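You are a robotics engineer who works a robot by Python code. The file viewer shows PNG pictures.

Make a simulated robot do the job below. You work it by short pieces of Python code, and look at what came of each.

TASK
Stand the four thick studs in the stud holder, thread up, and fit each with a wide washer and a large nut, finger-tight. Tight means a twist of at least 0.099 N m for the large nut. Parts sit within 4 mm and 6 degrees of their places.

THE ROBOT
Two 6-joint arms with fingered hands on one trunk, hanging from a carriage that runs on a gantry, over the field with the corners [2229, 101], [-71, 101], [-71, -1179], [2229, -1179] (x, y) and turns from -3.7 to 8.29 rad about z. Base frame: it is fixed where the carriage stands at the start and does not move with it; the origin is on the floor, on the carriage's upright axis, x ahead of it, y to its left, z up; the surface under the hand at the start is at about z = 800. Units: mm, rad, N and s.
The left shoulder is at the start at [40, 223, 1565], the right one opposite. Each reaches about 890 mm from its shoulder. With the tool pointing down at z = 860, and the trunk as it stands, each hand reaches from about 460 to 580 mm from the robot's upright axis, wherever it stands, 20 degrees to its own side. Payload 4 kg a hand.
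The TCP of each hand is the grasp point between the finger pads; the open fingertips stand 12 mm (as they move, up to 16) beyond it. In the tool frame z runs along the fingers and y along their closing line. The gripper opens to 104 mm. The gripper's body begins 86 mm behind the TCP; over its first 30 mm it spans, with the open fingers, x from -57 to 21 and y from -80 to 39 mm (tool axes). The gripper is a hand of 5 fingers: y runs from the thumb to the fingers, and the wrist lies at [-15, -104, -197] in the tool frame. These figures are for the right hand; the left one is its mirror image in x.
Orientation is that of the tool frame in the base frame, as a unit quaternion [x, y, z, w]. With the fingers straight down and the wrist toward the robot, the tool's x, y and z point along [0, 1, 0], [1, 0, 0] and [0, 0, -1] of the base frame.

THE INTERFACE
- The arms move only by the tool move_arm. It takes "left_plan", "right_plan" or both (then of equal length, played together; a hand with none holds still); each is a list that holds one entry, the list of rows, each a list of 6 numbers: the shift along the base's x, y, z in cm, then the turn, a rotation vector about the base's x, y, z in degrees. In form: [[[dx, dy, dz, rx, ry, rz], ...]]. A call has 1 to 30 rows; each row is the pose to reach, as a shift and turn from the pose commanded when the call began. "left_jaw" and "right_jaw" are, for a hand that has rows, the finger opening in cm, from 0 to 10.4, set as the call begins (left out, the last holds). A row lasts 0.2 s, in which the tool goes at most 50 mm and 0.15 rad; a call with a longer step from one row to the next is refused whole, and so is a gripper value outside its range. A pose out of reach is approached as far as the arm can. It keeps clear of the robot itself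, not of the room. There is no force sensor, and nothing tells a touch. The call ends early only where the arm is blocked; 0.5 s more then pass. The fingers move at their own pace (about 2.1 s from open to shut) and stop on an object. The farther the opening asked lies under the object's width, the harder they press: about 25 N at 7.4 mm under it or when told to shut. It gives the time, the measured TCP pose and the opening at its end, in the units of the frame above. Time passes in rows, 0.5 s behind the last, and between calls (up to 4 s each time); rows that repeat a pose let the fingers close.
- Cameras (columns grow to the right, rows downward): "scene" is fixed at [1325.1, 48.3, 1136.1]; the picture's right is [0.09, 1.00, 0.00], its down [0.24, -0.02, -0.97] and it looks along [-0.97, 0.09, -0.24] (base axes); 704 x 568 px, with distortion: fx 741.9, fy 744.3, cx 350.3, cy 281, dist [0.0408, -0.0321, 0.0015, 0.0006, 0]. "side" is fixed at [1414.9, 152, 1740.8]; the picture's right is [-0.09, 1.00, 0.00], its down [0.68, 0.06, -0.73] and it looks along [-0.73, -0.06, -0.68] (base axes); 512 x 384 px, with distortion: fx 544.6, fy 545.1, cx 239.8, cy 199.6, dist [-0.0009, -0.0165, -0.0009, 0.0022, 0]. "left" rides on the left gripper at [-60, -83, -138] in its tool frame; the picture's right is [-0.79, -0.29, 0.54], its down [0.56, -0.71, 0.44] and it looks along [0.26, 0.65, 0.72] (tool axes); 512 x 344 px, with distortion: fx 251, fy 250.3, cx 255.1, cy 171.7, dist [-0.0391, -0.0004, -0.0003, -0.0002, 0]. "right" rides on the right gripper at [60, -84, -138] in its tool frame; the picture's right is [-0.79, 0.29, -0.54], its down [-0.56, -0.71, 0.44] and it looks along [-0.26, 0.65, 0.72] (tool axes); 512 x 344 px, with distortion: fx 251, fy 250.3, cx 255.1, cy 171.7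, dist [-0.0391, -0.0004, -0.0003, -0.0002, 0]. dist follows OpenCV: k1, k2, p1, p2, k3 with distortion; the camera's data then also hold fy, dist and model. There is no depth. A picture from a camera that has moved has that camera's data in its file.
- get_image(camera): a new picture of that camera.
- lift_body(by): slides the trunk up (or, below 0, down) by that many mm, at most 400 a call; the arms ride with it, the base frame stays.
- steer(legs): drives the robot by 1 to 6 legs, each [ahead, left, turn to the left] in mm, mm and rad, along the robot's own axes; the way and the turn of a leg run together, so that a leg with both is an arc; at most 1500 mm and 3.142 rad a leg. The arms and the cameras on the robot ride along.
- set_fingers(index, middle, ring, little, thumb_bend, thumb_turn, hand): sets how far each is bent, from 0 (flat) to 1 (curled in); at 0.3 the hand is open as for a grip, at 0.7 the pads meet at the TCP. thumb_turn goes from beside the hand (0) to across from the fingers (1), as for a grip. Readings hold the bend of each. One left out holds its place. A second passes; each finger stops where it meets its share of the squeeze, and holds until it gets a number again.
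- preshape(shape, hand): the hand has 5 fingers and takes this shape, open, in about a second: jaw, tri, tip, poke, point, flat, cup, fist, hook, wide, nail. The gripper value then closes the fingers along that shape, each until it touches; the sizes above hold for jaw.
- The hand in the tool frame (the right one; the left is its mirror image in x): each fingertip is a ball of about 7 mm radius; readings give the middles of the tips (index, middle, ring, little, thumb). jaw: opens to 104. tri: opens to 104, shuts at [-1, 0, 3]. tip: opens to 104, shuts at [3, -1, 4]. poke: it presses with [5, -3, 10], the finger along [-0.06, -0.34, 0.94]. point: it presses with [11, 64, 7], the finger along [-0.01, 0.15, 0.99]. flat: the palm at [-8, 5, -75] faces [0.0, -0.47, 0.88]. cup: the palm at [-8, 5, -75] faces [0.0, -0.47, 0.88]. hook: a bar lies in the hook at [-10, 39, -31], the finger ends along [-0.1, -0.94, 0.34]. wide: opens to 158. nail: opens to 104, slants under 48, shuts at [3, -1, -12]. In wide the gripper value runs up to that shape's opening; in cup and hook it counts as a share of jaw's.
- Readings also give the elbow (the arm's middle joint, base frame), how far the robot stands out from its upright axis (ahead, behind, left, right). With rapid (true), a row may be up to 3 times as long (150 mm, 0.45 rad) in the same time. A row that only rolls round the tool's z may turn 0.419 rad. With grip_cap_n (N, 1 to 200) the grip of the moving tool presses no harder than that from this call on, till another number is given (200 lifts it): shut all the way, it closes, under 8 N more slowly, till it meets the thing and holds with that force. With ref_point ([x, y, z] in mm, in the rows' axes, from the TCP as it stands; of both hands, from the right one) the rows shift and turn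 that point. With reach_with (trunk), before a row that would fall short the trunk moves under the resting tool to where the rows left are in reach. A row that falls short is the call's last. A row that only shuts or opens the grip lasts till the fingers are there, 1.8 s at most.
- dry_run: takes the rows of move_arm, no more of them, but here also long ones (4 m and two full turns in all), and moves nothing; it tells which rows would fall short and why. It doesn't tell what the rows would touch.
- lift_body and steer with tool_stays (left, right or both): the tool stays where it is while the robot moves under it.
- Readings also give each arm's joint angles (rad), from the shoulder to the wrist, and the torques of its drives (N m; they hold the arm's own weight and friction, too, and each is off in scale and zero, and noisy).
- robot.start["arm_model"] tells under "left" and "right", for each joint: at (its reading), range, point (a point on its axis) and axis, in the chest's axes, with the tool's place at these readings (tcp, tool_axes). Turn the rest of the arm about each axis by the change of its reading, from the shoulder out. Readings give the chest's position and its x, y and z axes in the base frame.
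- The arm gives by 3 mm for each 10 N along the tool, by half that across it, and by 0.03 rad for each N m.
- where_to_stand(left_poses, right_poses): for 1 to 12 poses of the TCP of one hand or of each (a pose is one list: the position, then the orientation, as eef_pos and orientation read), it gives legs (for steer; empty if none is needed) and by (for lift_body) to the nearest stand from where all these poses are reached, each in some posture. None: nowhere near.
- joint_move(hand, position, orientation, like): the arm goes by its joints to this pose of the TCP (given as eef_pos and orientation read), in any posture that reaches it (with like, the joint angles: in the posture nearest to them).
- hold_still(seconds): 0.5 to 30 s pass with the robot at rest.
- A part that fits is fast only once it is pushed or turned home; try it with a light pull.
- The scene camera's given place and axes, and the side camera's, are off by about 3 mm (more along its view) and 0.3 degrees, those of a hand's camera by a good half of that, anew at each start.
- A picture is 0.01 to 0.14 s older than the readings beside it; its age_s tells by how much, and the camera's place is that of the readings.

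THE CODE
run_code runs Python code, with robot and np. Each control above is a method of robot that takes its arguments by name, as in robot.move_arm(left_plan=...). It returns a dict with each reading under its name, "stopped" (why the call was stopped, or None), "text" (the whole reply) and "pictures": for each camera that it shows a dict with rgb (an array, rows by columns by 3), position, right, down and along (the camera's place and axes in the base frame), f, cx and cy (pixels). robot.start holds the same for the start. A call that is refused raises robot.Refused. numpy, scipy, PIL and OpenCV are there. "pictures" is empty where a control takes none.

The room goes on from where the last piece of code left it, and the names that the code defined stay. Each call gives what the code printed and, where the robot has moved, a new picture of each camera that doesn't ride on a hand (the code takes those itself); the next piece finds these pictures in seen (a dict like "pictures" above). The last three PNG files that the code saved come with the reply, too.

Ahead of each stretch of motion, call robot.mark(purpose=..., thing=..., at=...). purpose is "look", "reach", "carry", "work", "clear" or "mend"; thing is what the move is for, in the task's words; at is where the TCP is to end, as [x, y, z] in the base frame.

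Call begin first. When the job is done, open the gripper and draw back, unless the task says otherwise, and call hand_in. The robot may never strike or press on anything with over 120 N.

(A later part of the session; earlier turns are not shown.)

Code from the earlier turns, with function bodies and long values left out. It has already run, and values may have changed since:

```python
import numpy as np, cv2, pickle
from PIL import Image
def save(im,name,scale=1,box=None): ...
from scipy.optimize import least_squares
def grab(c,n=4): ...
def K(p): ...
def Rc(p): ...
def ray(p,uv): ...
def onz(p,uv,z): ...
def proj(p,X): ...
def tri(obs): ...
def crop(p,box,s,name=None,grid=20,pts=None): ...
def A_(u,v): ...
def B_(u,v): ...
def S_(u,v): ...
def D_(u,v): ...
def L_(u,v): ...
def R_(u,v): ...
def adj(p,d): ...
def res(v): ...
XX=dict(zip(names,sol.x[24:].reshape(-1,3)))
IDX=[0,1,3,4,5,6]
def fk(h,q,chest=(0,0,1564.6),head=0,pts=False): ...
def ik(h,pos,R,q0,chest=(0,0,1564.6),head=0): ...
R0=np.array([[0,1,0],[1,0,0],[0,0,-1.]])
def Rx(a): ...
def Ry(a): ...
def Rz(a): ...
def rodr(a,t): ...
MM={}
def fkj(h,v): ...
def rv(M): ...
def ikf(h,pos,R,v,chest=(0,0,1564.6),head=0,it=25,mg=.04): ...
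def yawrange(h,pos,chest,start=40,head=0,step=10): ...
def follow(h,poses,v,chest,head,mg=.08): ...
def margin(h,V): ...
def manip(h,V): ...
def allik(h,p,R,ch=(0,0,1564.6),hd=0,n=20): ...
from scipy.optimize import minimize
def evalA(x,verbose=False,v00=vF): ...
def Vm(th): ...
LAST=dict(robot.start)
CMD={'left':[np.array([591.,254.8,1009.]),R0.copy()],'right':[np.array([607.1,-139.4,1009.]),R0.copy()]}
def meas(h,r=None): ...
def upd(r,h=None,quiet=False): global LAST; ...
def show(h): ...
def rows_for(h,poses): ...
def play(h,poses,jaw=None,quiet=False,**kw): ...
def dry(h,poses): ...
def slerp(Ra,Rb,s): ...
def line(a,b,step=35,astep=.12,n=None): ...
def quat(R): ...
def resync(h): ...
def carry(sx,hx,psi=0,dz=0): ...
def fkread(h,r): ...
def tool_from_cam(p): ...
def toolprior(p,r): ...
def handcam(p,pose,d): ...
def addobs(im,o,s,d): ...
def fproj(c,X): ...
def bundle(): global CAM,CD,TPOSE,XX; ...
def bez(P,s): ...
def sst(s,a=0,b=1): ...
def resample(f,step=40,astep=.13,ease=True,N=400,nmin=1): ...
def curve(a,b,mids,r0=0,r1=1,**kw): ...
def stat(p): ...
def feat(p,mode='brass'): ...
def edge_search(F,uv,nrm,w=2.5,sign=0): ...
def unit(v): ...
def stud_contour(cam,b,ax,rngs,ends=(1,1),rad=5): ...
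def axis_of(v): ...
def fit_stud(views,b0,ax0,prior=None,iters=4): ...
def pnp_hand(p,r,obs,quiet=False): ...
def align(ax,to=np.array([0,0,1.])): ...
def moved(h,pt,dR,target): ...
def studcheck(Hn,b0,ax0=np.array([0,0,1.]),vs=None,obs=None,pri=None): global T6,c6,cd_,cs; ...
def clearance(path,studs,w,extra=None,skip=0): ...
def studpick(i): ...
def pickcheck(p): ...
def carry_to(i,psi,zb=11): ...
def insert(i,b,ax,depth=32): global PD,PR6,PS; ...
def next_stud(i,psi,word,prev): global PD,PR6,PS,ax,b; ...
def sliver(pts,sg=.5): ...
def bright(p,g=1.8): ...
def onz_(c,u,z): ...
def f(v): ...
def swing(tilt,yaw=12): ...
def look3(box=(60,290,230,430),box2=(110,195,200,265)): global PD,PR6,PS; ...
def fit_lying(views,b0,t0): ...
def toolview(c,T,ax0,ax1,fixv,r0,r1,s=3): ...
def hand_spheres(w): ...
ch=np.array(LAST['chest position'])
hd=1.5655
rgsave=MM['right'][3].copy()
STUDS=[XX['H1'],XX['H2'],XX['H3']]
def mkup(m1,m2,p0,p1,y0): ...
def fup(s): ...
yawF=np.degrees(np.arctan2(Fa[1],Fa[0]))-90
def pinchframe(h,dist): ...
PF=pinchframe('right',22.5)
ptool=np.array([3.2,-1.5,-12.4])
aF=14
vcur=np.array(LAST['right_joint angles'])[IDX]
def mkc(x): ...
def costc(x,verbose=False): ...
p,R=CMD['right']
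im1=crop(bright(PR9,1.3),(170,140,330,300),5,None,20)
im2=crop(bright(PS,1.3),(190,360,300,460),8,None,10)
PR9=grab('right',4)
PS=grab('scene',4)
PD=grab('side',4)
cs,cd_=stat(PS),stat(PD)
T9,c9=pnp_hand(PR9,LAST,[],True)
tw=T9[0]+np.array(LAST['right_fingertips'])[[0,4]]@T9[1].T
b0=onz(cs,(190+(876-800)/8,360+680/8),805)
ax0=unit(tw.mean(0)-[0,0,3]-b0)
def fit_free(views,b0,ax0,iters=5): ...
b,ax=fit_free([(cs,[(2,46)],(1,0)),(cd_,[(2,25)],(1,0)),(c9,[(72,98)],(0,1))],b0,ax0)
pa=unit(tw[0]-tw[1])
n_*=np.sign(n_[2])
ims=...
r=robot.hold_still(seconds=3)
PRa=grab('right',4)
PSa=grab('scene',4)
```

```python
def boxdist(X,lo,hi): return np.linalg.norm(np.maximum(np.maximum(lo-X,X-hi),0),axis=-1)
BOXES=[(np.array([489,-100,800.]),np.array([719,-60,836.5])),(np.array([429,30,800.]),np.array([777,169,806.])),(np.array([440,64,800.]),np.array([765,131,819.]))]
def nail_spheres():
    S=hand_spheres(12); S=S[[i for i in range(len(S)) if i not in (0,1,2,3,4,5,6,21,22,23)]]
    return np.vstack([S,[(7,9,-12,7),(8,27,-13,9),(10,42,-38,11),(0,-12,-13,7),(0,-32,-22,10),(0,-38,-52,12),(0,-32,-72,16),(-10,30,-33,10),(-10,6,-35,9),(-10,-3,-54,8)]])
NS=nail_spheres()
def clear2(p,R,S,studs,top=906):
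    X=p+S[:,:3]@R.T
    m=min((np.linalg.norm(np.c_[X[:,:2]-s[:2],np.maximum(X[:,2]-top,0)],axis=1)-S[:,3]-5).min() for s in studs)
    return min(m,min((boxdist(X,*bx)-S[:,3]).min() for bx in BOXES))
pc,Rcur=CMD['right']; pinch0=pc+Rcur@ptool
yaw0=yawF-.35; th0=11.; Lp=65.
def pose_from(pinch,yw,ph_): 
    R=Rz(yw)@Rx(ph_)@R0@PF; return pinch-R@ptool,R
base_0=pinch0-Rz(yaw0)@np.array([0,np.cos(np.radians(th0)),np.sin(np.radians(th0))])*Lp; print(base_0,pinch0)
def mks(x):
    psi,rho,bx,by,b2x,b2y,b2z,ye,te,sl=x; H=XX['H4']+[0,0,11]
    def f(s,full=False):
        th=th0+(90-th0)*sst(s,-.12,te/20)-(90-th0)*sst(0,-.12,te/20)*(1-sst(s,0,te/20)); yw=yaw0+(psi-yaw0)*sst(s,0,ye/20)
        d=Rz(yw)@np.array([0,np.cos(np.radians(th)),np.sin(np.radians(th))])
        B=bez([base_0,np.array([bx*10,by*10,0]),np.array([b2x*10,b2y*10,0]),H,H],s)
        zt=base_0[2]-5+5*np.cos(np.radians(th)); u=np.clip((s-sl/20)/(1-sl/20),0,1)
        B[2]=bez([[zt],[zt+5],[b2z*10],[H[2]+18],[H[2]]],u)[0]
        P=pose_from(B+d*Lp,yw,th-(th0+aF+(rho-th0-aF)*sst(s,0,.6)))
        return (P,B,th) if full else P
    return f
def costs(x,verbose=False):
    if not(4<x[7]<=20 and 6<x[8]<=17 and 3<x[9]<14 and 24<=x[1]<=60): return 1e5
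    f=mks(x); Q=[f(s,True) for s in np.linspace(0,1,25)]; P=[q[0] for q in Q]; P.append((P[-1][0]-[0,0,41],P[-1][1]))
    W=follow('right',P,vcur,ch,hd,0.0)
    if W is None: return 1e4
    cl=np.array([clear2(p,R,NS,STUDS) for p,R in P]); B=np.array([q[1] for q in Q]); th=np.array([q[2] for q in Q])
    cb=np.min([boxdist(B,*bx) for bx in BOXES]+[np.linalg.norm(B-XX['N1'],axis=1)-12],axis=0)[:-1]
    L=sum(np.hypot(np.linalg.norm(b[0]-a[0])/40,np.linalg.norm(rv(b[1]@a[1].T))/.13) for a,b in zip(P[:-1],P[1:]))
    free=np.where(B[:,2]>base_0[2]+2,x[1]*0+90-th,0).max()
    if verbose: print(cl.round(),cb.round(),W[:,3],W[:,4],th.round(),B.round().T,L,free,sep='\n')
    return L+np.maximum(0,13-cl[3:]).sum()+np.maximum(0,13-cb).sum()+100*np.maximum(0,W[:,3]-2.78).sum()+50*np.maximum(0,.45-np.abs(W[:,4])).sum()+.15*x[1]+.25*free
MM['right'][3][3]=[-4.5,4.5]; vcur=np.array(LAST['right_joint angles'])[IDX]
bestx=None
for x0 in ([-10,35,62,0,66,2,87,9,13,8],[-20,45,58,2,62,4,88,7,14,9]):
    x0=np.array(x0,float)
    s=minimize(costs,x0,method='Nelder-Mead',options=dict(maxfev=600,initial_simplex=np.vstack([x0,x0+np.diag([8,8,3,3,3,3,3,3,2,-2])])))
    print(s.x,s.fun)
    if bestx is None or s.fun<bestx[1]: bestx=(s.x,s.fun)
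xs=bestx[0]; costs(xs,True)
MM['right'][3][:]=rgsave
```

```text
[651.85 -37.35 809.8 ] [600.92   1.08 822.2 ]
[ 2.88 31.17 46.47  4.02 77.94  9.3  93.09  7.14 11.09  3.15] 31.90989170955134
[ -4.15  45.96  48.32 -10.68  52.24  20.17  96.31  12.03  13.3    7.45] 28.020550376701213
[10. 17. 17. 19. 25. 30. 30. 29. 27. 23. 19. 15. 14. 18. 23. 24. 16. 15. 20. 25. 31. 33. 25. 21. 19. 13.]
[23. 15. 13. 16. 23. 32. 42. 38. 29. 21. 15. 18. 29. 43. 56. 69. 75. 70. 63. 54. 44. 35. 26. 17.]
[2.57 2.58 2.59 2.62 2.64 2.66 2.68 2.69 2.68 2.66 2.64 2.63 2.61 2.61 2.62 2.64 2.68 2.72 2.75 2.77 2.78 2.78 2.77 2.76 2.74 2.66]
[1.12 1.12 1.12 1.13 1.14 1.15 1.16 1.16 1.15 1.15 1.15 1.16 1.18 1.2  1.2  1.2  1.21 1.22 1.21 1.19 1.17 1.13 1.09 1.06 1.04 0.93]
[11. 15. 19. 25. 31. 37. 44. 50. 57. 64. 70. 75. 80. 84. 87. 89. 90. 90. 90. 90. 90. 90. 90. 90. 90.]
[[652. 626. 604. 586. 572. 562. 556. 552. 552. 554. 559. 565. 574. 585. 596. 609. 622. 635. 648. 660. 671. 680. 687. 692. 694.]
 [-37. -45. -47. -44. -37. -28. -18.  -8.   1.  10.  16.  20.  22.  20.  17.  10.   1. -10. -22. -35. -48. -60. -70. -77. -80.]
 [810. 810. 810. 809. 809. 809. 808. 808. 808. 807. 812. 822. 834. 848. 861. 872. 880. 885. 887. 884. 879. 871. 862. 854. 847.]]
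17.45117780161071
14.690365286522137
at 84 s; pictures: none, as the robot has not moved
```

```python
f=mks(xs); path=resample(lambda s:f(s),step=28,astep=.1)
print(f(0)[0]-CMD['right'][0],np.degrees(rv(f(0)[1]@CMD['right'][1].T)))
txt=dry('right',path+[(path[-1][0]-[0,0,42],path[-1][1])]).split('\n')[0]; print(len(path),txt)
assert txt.startswith('every')
robot.mark(purpose='carry',thing='fallen thick stud',at=(path[-1][0]-[0,0,42]).tolist())
play('right',path); print(LAST['right_fingertips'])
look3((60,280,230,470),(110,205,200,300)) if False else None
PR6=grab('right',3); PS=grab('scene',3); PD=grab('side',3)
crop(bright(PS,1.3),(50,290,220,470),5,'a.png',10)
crop(bright(PD,1.2),(120,210,200,290),10,'b.png',10)
crop(bright(PR6,1.3),(170,140,370,340),4,'c.png',20)
```

```text
[ 0.   -0.   -0.09] [0. 0. 0.]
24 every row is in reach
t 89.6 right pos [695.5 -75.5 900.3] err [ 0.6  -1.44 -0.66] roterr [-0.29 -0.32  0.19] w 3.5 q [-0.614, 0.567, 0.0, 1.874, 2.738, 1.042, -0.415] chest [242.5, -344.9, 1482.1]
[[5.7, 7.5, -12.3], [-10.1, -3.1, -53.9], [-26.6, -5.9, -61.0], [-41.2, -7.5, -66.9], [0.3, -11.8, -13.4]]
at 90 s; pictures: scene, side, a.png, b.png, c.png
```

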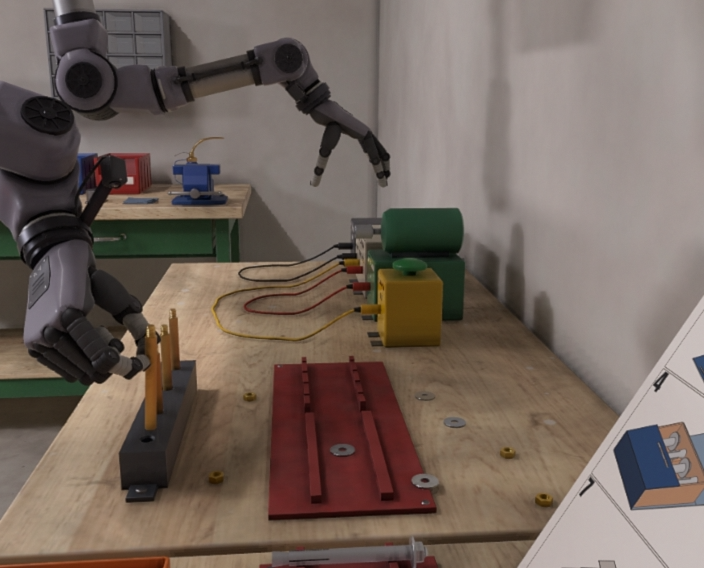

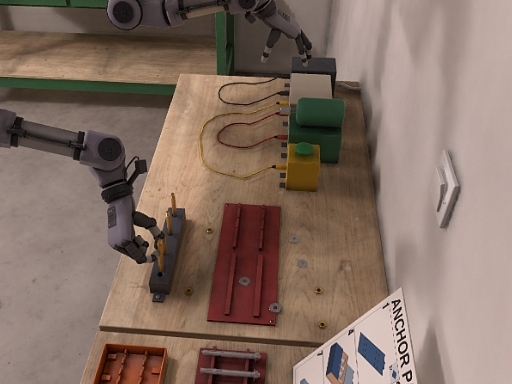

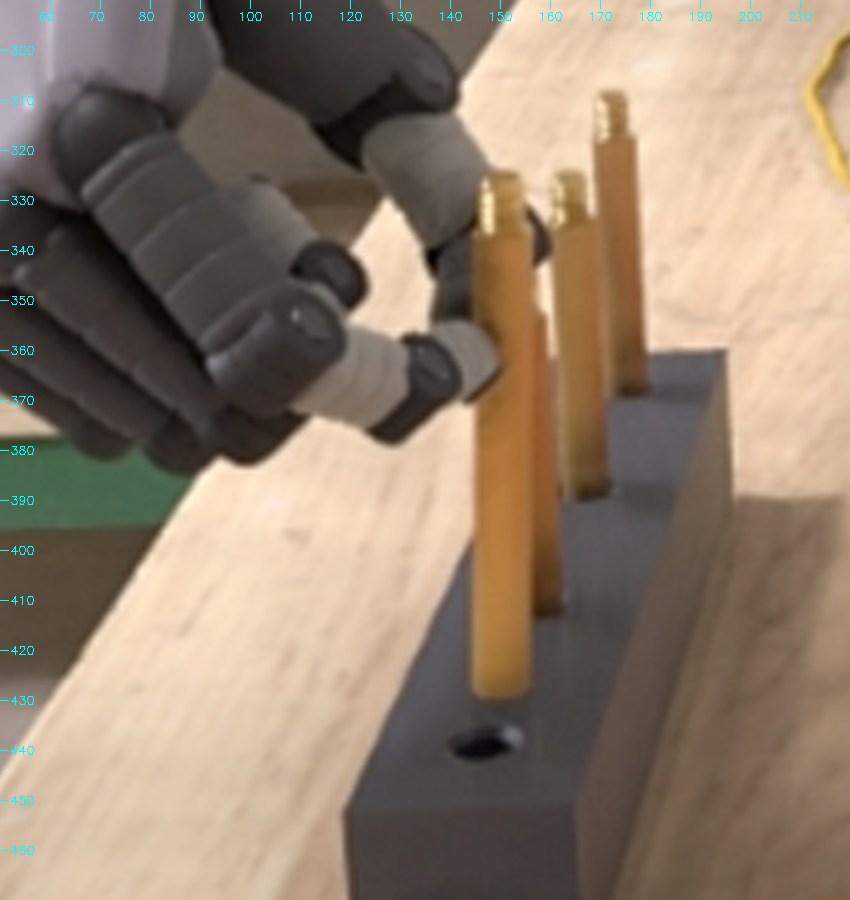

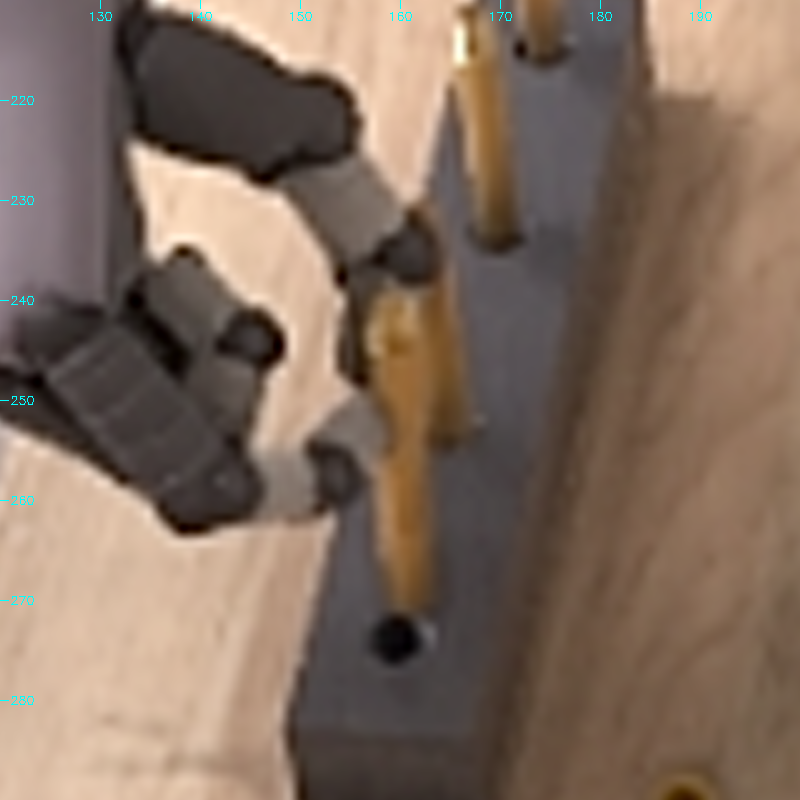

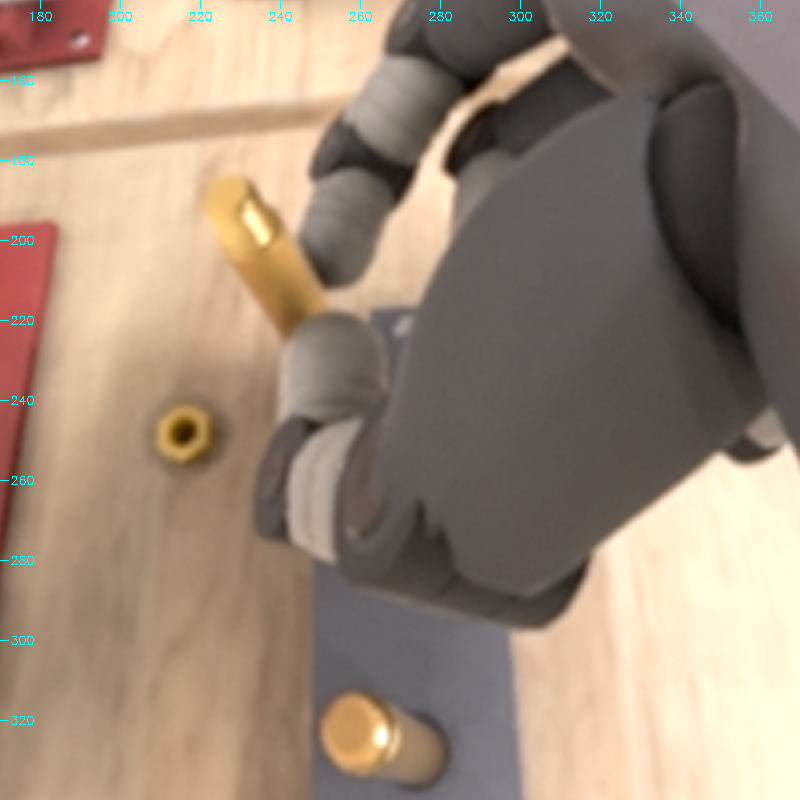

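```python
cs,cd_=stat(PS),stat(PD)
obs=[(XX['N1'],np.array([170+183/4,140+431/4])),(XX['c4'],np.array([170+372/4,140+309/4])),(XX['p1'],np.array([170+54/4,140+223/4]))]
T6,c6=pnp_hand(PR6,LAST,obs)
t0=tri([(cs,np.array([50+502/5,290+178/5])),(c6,np.array([170+228/4,140+203/4]))]); print(t0)
b0=XX['H4']+[0,3,11]
VS4=[('s',[(2,55),(78,86),(92,98)],(1,1)),('d',[(2,30)],(1,0)),('h',[(76,86),(92,98)],(0,1))]
b,ax=studcheck('H4',b0,unit(t0[0]-b0),vs=VS4,obs=obs)
print(tri([(cs,np.array([50+118/5+0,290+0]))]+[(cd_,np.array([0,0]))]) if False else '')
```

```text
pnp [-2.41  6.17 -2.3  -0.04 -0.03 -0.28] res [ 4.45 -1.81 -8.94  5.46  2.89 -2.5 ]
(array([691.58, -67.28, 942.58]), [array([ 4.9, -1.1]), array([ 3.1, -0.7])])
base [695.03 -77.6  847.84] off [ 1.16  2.52 11.54] [-3.28  6.16] top [689.34 -66.9  946.6 ] in tool [-38.81  13.71  30.32] [ 0.72 -0.26 -0.65]
at 90 s; pictures: a.png
```

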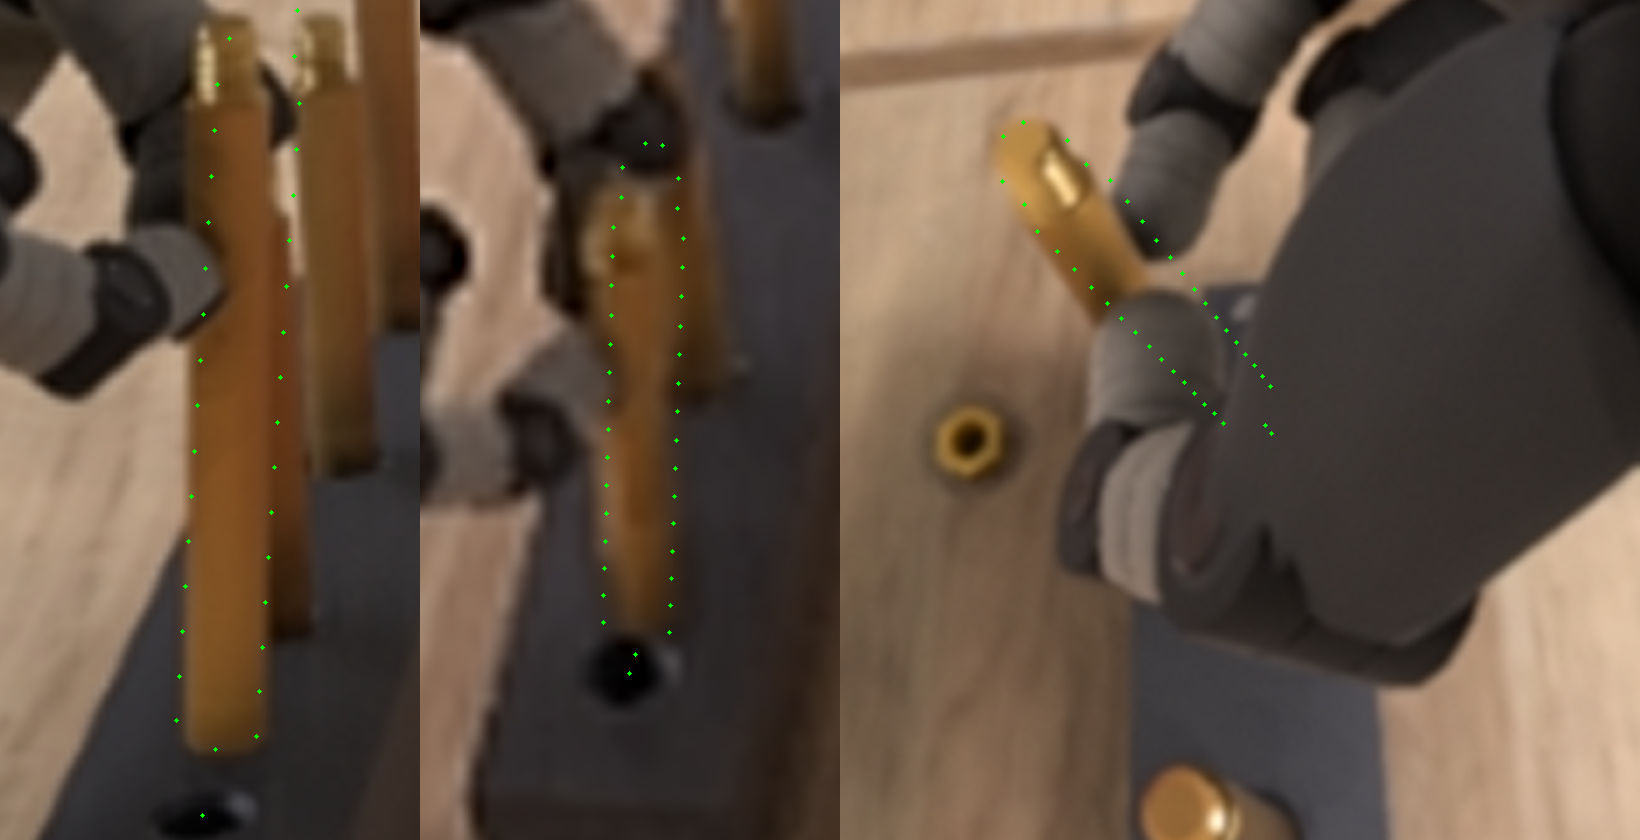

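```python
obs=[obs[0],obs[2]]
T6,c6=pnp_hand(PR6,LAST,obs)
print(fproj(c6,XX['H3']+[0,0,69.5]),(170+355/4,140+732/4))
t0=tri([(cs,np.array([50+502/5,290+178/5])),(c6,np.array([170+228/4,140+203/4]))]); print(t0)
b0=XX['H4']+[0,3.5,11]
b,ax=studcheck('H4',b0,unit(t0[0]-b0),vs=VS4,obs=obs)
tw=T6[0]+np.array(LAST['right_fingertips'])[[0,4]]@T6[1].T; print(tw, b+ax*65)
```

```text
pnp [-0.65  0.44  0.12  0.04  0.01  0.03] res [ 0.02  0.56 -0.31 -0.33]
[[256.85 321.07]] (258.75, 323.0)
(array([694.6 , -70.68, 942.64]), [array([ 0.3, -0.1]), array([ 0.2, -0. ])])
base [693.7  -76.73 847.04] off [-0.17  3.39 10.74] [1.5 3.9] top [696.3  -69.96 946.27] in tool [-37.5    9.66  36.97] [ 0.72 -0.17 -0.67]
[[702.49 -80.95 911.87]
 [682.44 -80.37 912.51]] [695.4  -72.31 911.86]
at 90 s; pictures: a.png
```

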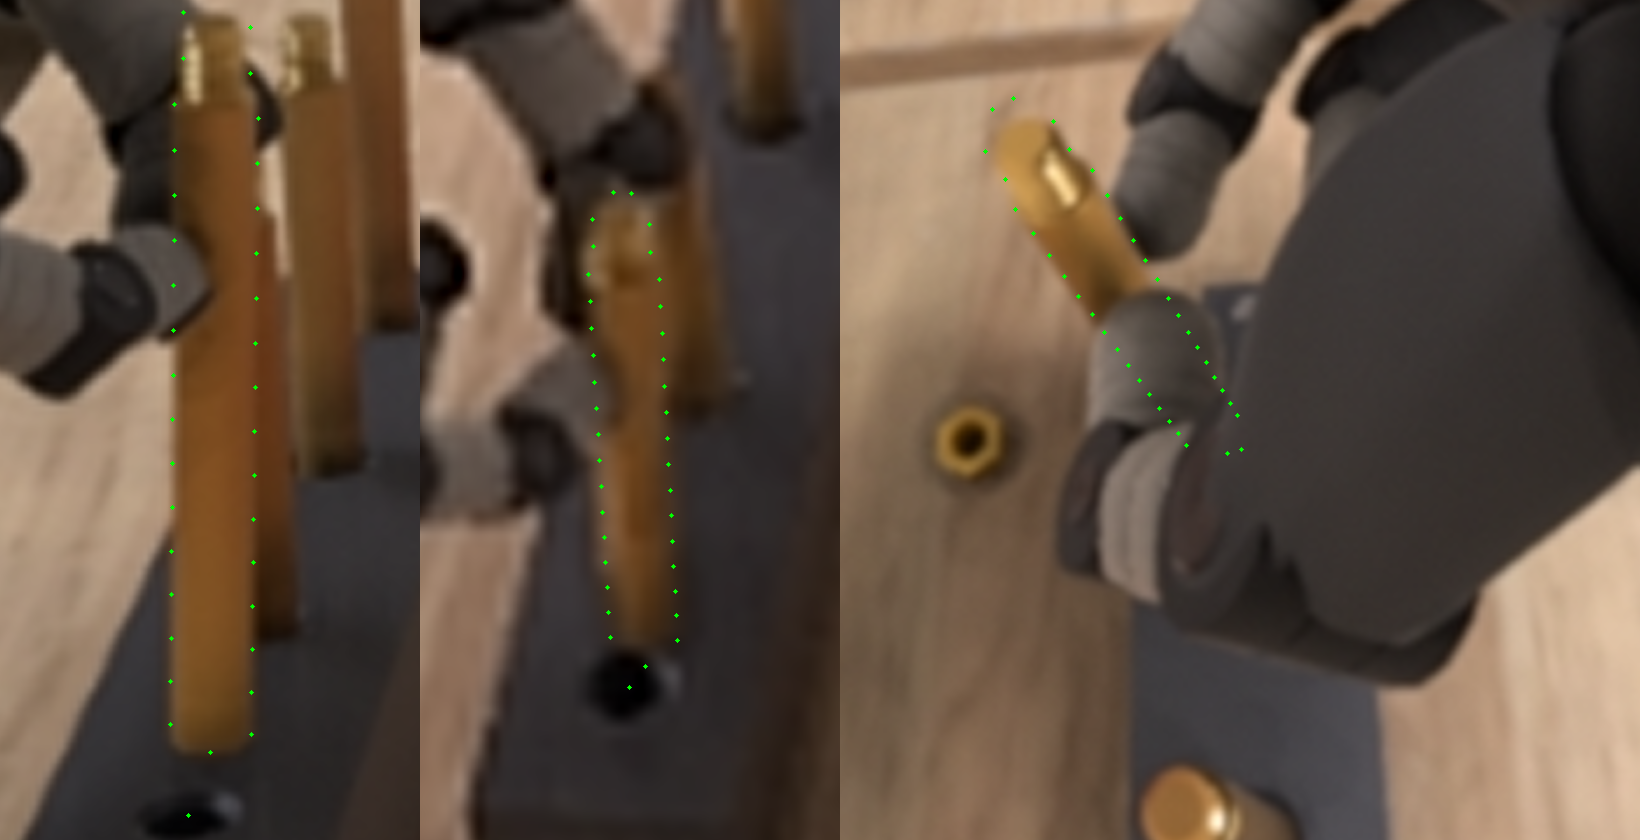

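```python
def f(v):
    b=v[:3];ax=axis_of(v[3:]);t=b+ax*99.7;r=[]
    r+=list((fproj(cs,t)[0]-[50+502/5,290+178/5])/.4); r+=list((fproj(c6,t)[0]-[170+228/4,140+203/4])/.7)
    u,n=stud_contour(cs,b,ax,[],(1,0)); r.append((u[2,1]-(290+699/5))/.3); r.append((fproj(cs,b)[0,0]-(50+501/5))/.3)
    u,n=stud_contour(cd_,b,ax,[],(1,0)); r.append((u[2,1]-271.4)/.5)
    return r
s=least_squares(f,np.r_[687,-77,844,.07,.06]); b=s.x[:3];ax=axis_of(s.x[3:]); print(s.fun,b,b-XX['H4'],np.degrees(ax[:2]),b+ax*68,tw.mean(0))
ims=[crop(bright(c,1.3),bx,s_,None,0,pts=np.vstack([stud_contour(c,b,ax,[(0,100)])[0][::3],stud_contour(c,b,ax,[],(1,1))[0],fproj(c,XX['H4']),fproj(c,tw)])) for c,bx,s_ in ((cs,(120,315,180,450),7),(cd_,(145,232,175,277),21),(c6,(210,170,315,275),9))]
Image.fromarray(np.hstack(ims)).save('a.png')
```

```text
[ 0.49 -0.31  0.54 -0.2   0.31  0.01 -0.71] [686.56 -78.04 843.58] [-7.31  2.08  7.28] [4.63 4.17] [692.06 -73.09 911.17] [692.46 -80.66 912.19]
at 90 s; pictures: a.png
```

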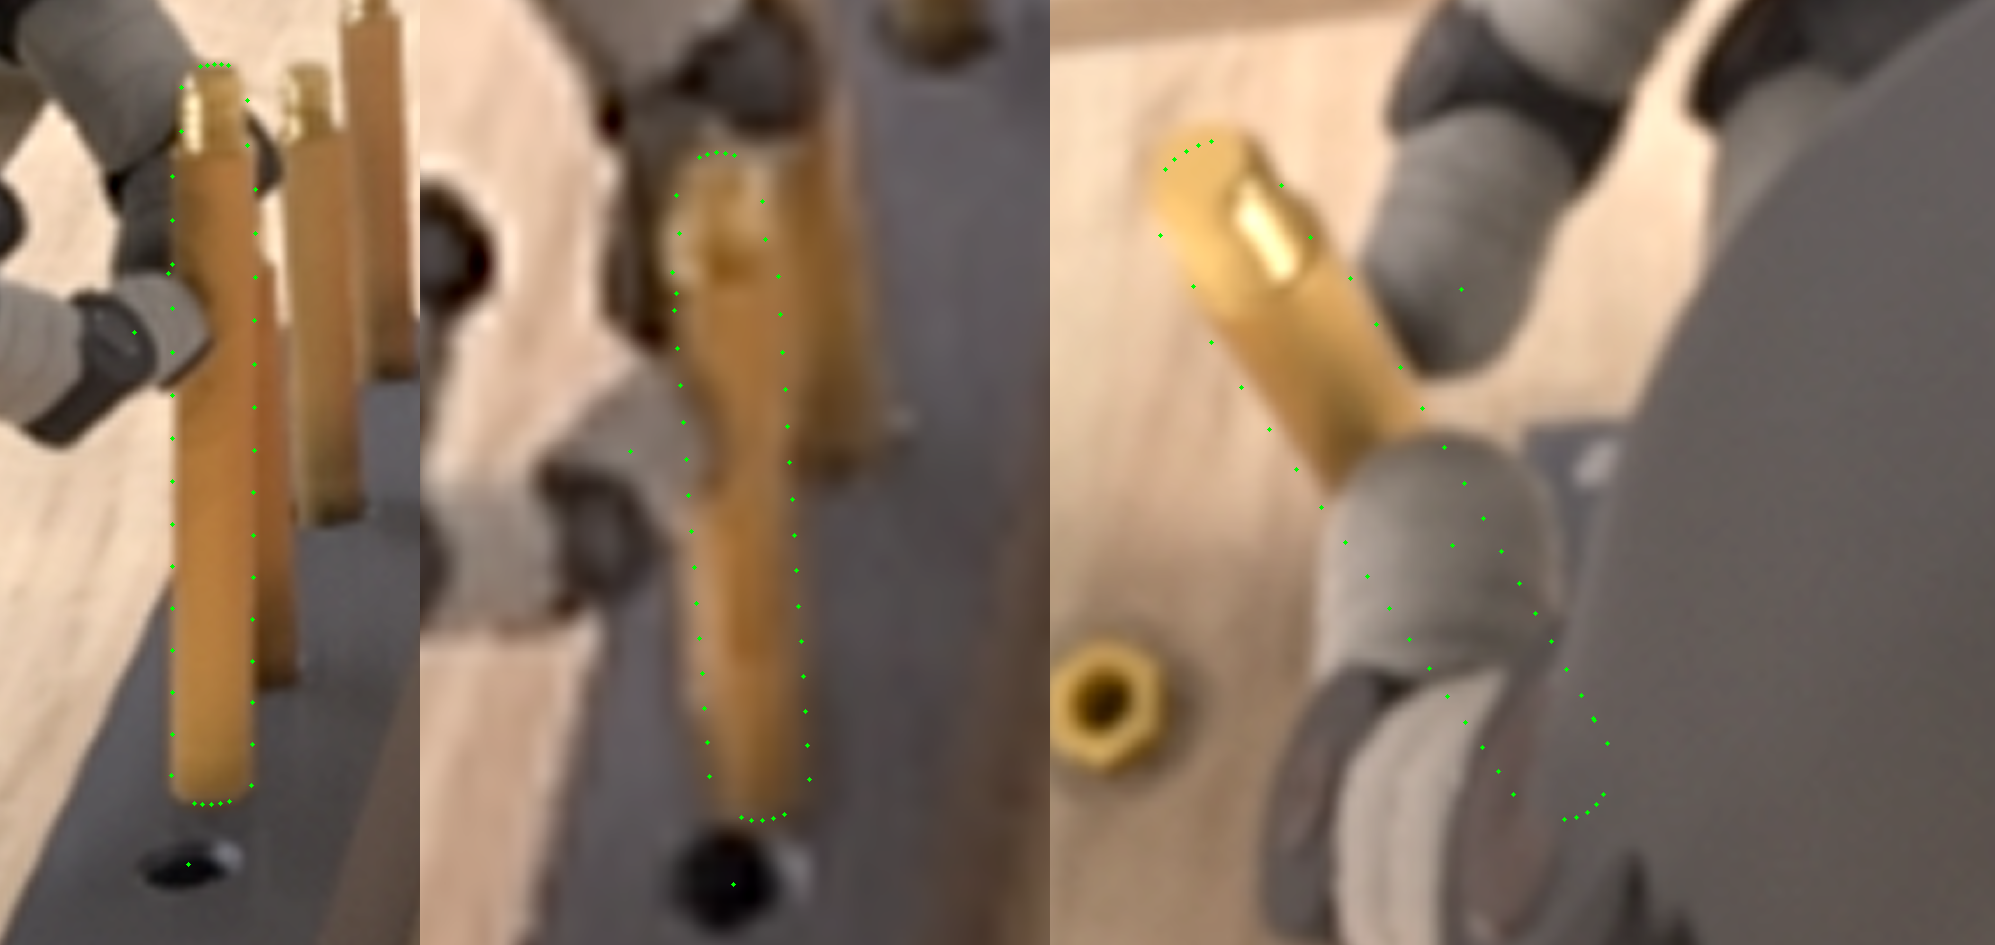

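```python
b=np.array([687.3,-77.9,843.9]); dR=Ry(-4.0)
g=moved('right',b,dR,XX['H4']+[0,0,2.5])
play('right',line(CMD['right'],g,n=4))
PR6=grab('right',3); PS=grab('scene',3); PD=grab('side',3); cs,cd_=stat(PS),stat(PD)
T6,c6=pnp_hand(PR6,LAST,[],True)
b=XX['H4']+[0,0,2.5]; ax=dR@ax
ims=[crop(bright(c,1.3),bx,s_,None,10,pts=np.vstack([stud_contour(c,b,ax,[(0,100)])[0][::3],stud_contour(c,b,ax,[],(1,1))[0],fproj(c,XX['H4'])])) for c,bx,s_ in ((cs,(120,315,180,450),7),(cd_,(145,237,175,282),21),(c6,(200,170,305,275),9))]
Image.fromarray(np.hstack(ims)).save('a.png')
```

```text
t 90.9 right pos [696.9 -76.9 895.8] err [-0.57 -0.62 -0.44] roterr [ 0.17 -0.12  0.19] w 3.5 q [-0.606, 0.511, 0.0, 1.852, 2.625, 1.038, -0.415] chest [242.4, -344.9, 1482.1]
at 91 s; pictures: scene, side, a.png
```

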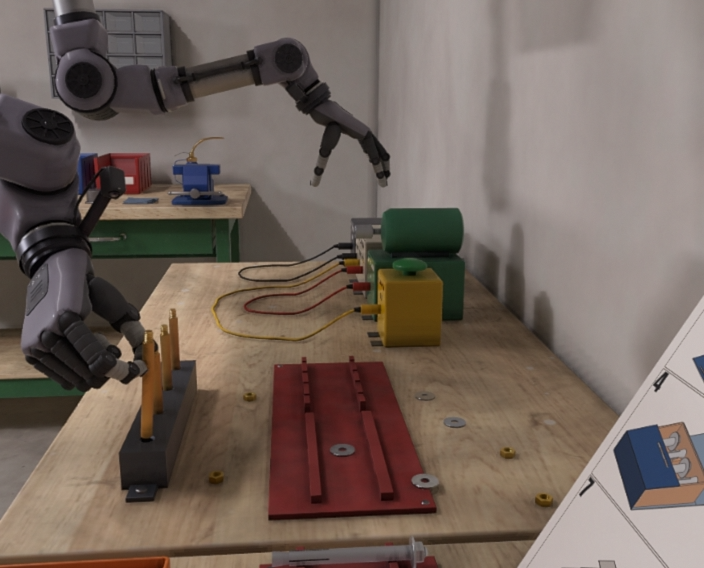

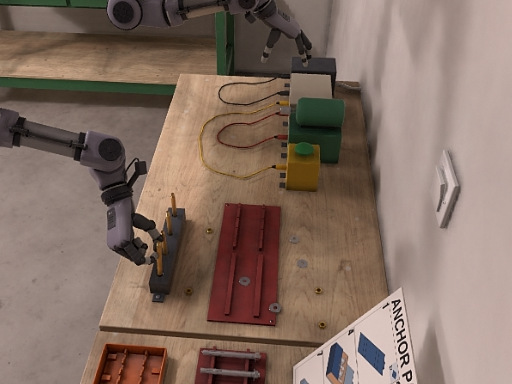

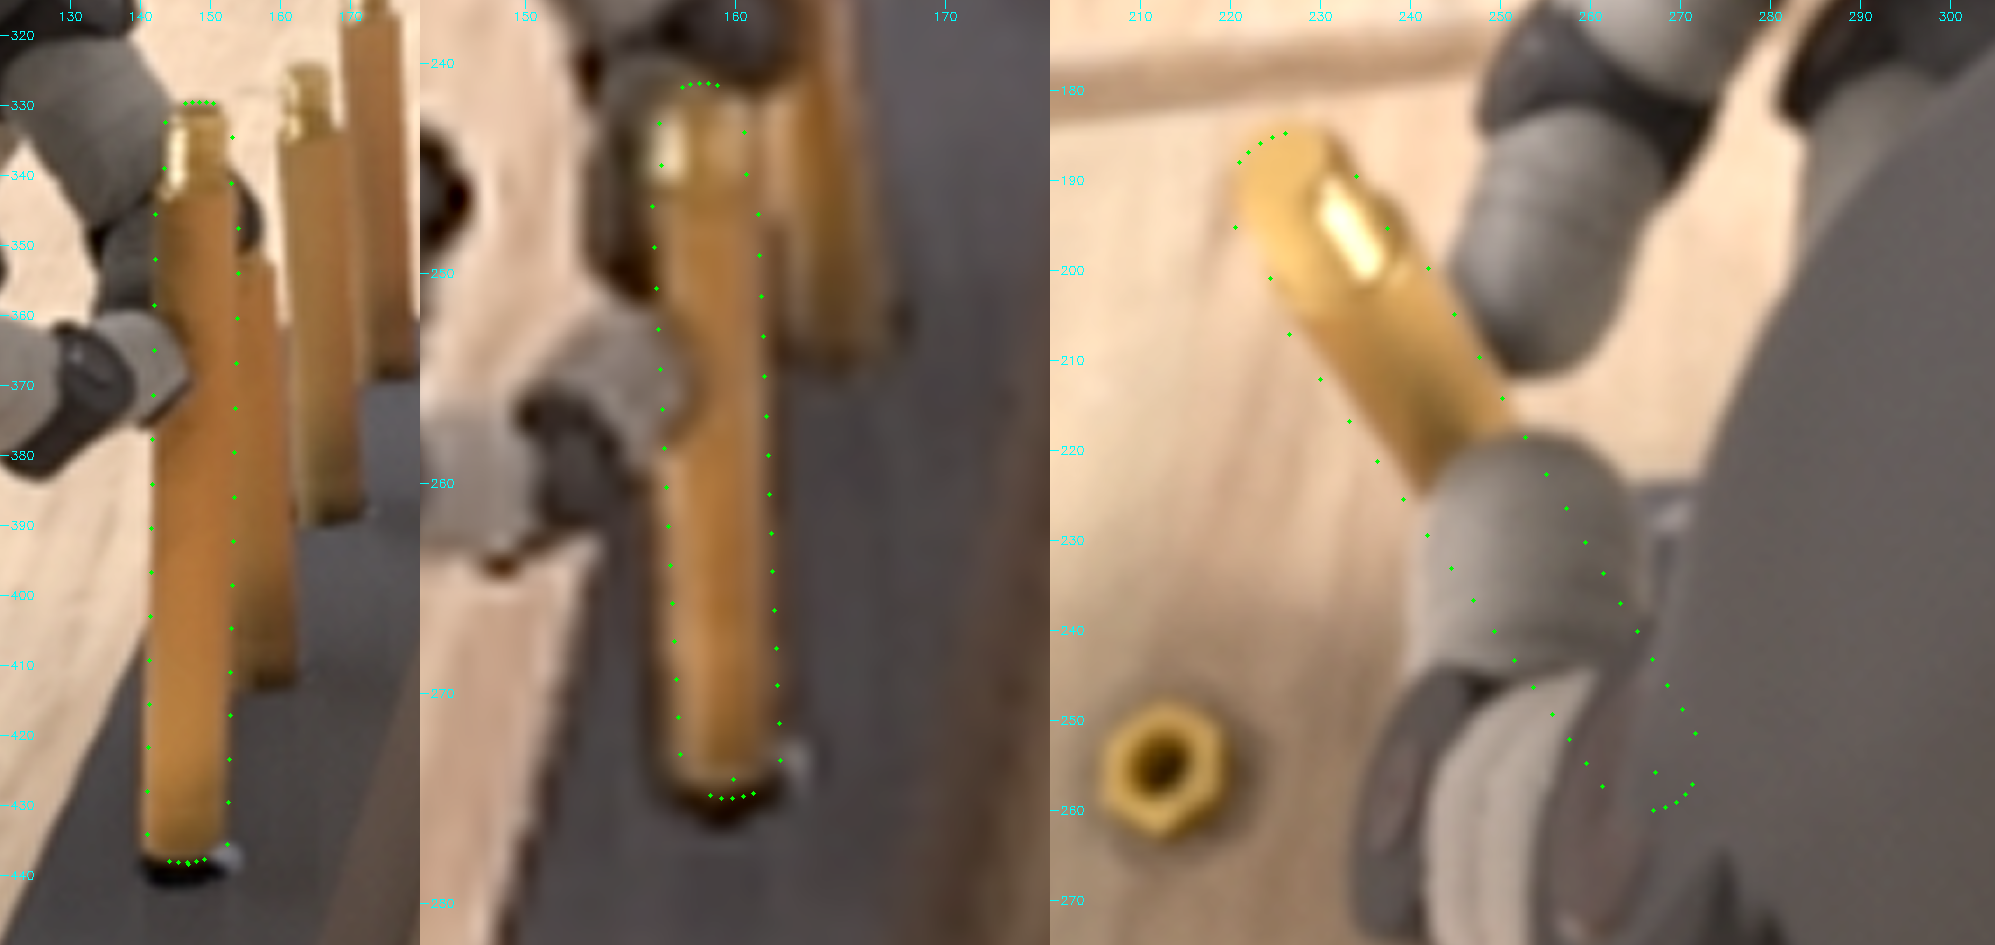

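```python
b=XX['H4']+[0,-.5,2.5]; dRf=align(ax)
P=[moved('right',b,slerp(np.eye(3),dRf,k),XX['H4']+[0,0,z]) for z,k in ((.5,0),(-1.5,.15),(-3.5,.5),(-6,.8),(-10,1),(-17,1),(-25,1),(-31,1))]
print([round(clear2(p,R,NS,STUDS)) for p,R in P],dry('right',P).split('\n')[0])
play('right',P)
PR6=grab('right',3); PS=grab('scene',3); PD=grab('side',3); cs,cd_=stat(PS),stat(PD)
T6,c6=pnp_hand(PR6,LAST,[],True)
b=XX['H4']+[0,0,-30]; ax=np.array([0,0,1.])
ims=[crop(bright(c,1.3),bx,s_,None,10,pts=np.vstack([stud_contour(c,b,ax,[(30,100)])[0][::3],stud_contour(c,b,ax,[],(0,1))[0],fproj(c,XX['H4'])])) for c,bx,s_ in ((cs,(100,315,180,450),7),(cd_,(145,237,175,282),21),(c6,(200,170,305,275),9))]
Image.fromarray(np.hstack(ims)).save('a.png')
```

```text
[17, 16, 16, 16, 16, 16, 16, 16] every row is in reach
t 92.8 right pos [695.5 -79.8 863.6] err [-1.32  0.17  0.66] roterr [-0.07 -0.08  0.35] w 3.4 q [-0.572, 0.417, 0.0, 1.714, 2.452, 0.899, -0.302] chest [242.5, -344.8, 1482.1]
at 93 s; pictures: scene, side
```

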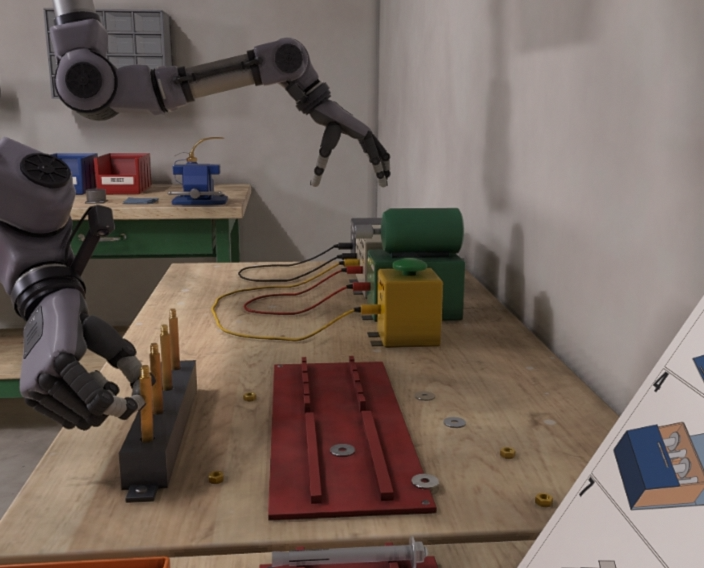

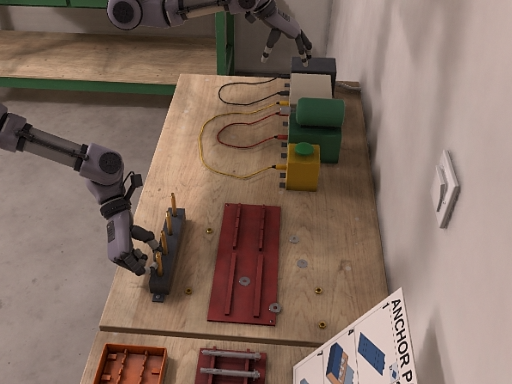

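View /workdir/runs/start0/a.png

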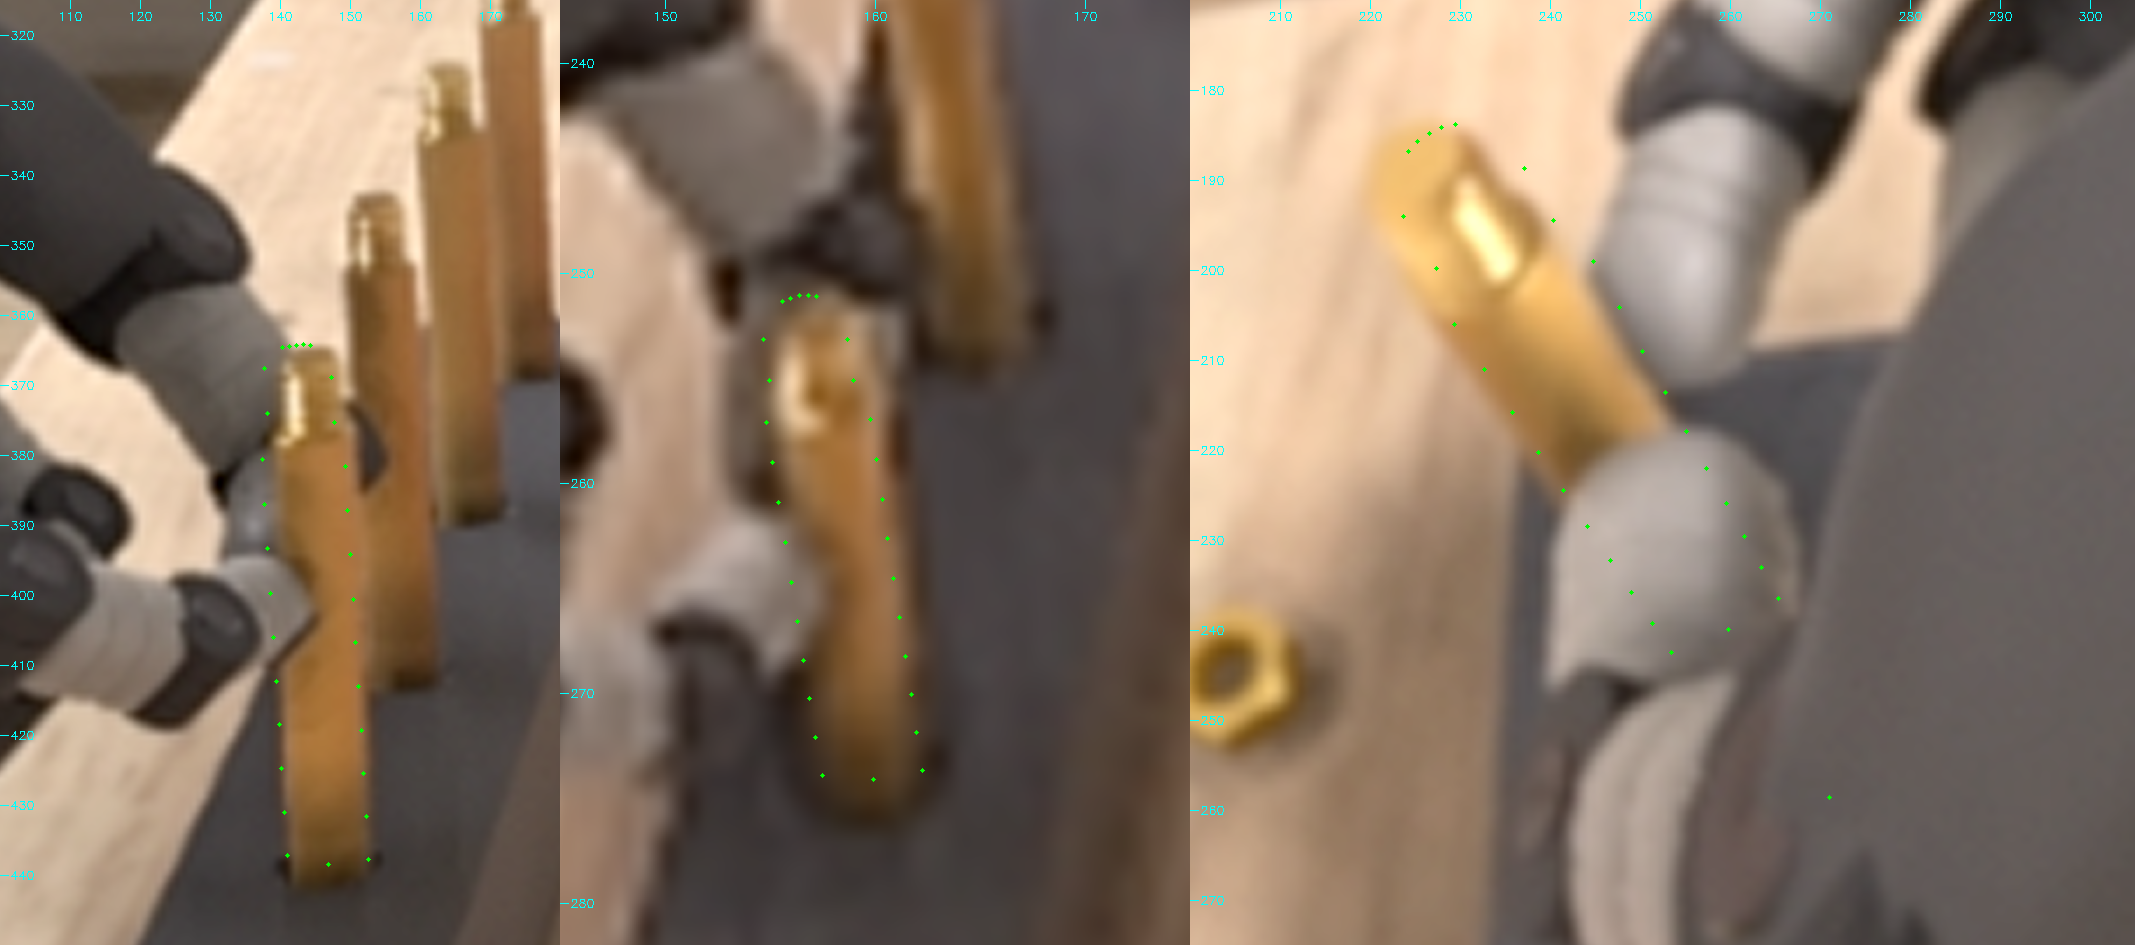

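```python
a=CMD['right']
park=(np.array([660,-260,960.]),Rz(-10)@Rx(35)@R0)
path=curve(a,park,[a[0]+[0,-45,25],a[0]+[0,-90,60]],.3,1)
print([round(clear2(p,R,NS,STUDS+[XX['H4']])) for p,R in path]); txt=dry('right',path).split('\n')[0]; print(txt); assert txt.startswith('every')
robot.mark(purpose='clear',thing='fourth thick stud in the holder',at=park[0].tolist())
play('right',[a],jaw=18,quiet=True)
play('right',path)
PS=grab('scene',8); PD=grab('side',8); PRb=grab('right',4); LPRb=LAST
cs,cd_=stat(PS),stat(PD)
STUDS=[XX['H%d'%i] for i in (1,2,3,4)]
pts=lambda c:np.vstack([stud_contour(c,h+[0,0,-30],np.array([0,0,1.]),[(80,100)],(0,1))[0] for h in STUDS])
crop(cs,(125,295,205,400),10,'a.png',10,pts=pts(cs))
crop(PRb,(0,0,512,344),2.4,'b.png',40)
```

```text
[11, 37, 65, 90, 117, 147, 172, 184]
every row is in reach
t 96.2 right pos [ 661.1 -260.3  959.3] err [ 1.1 -0.3 -0.7] roterr [ 0.18 -0.2   0.33] w 18.5 q [-1.162, 0.559, 0.0, 2.239, 2.423, 1.166, -0.335] chest [242.5, -344.8, 1482.1]
at 96 s; pictures: scene, side, a.png, b.png
```

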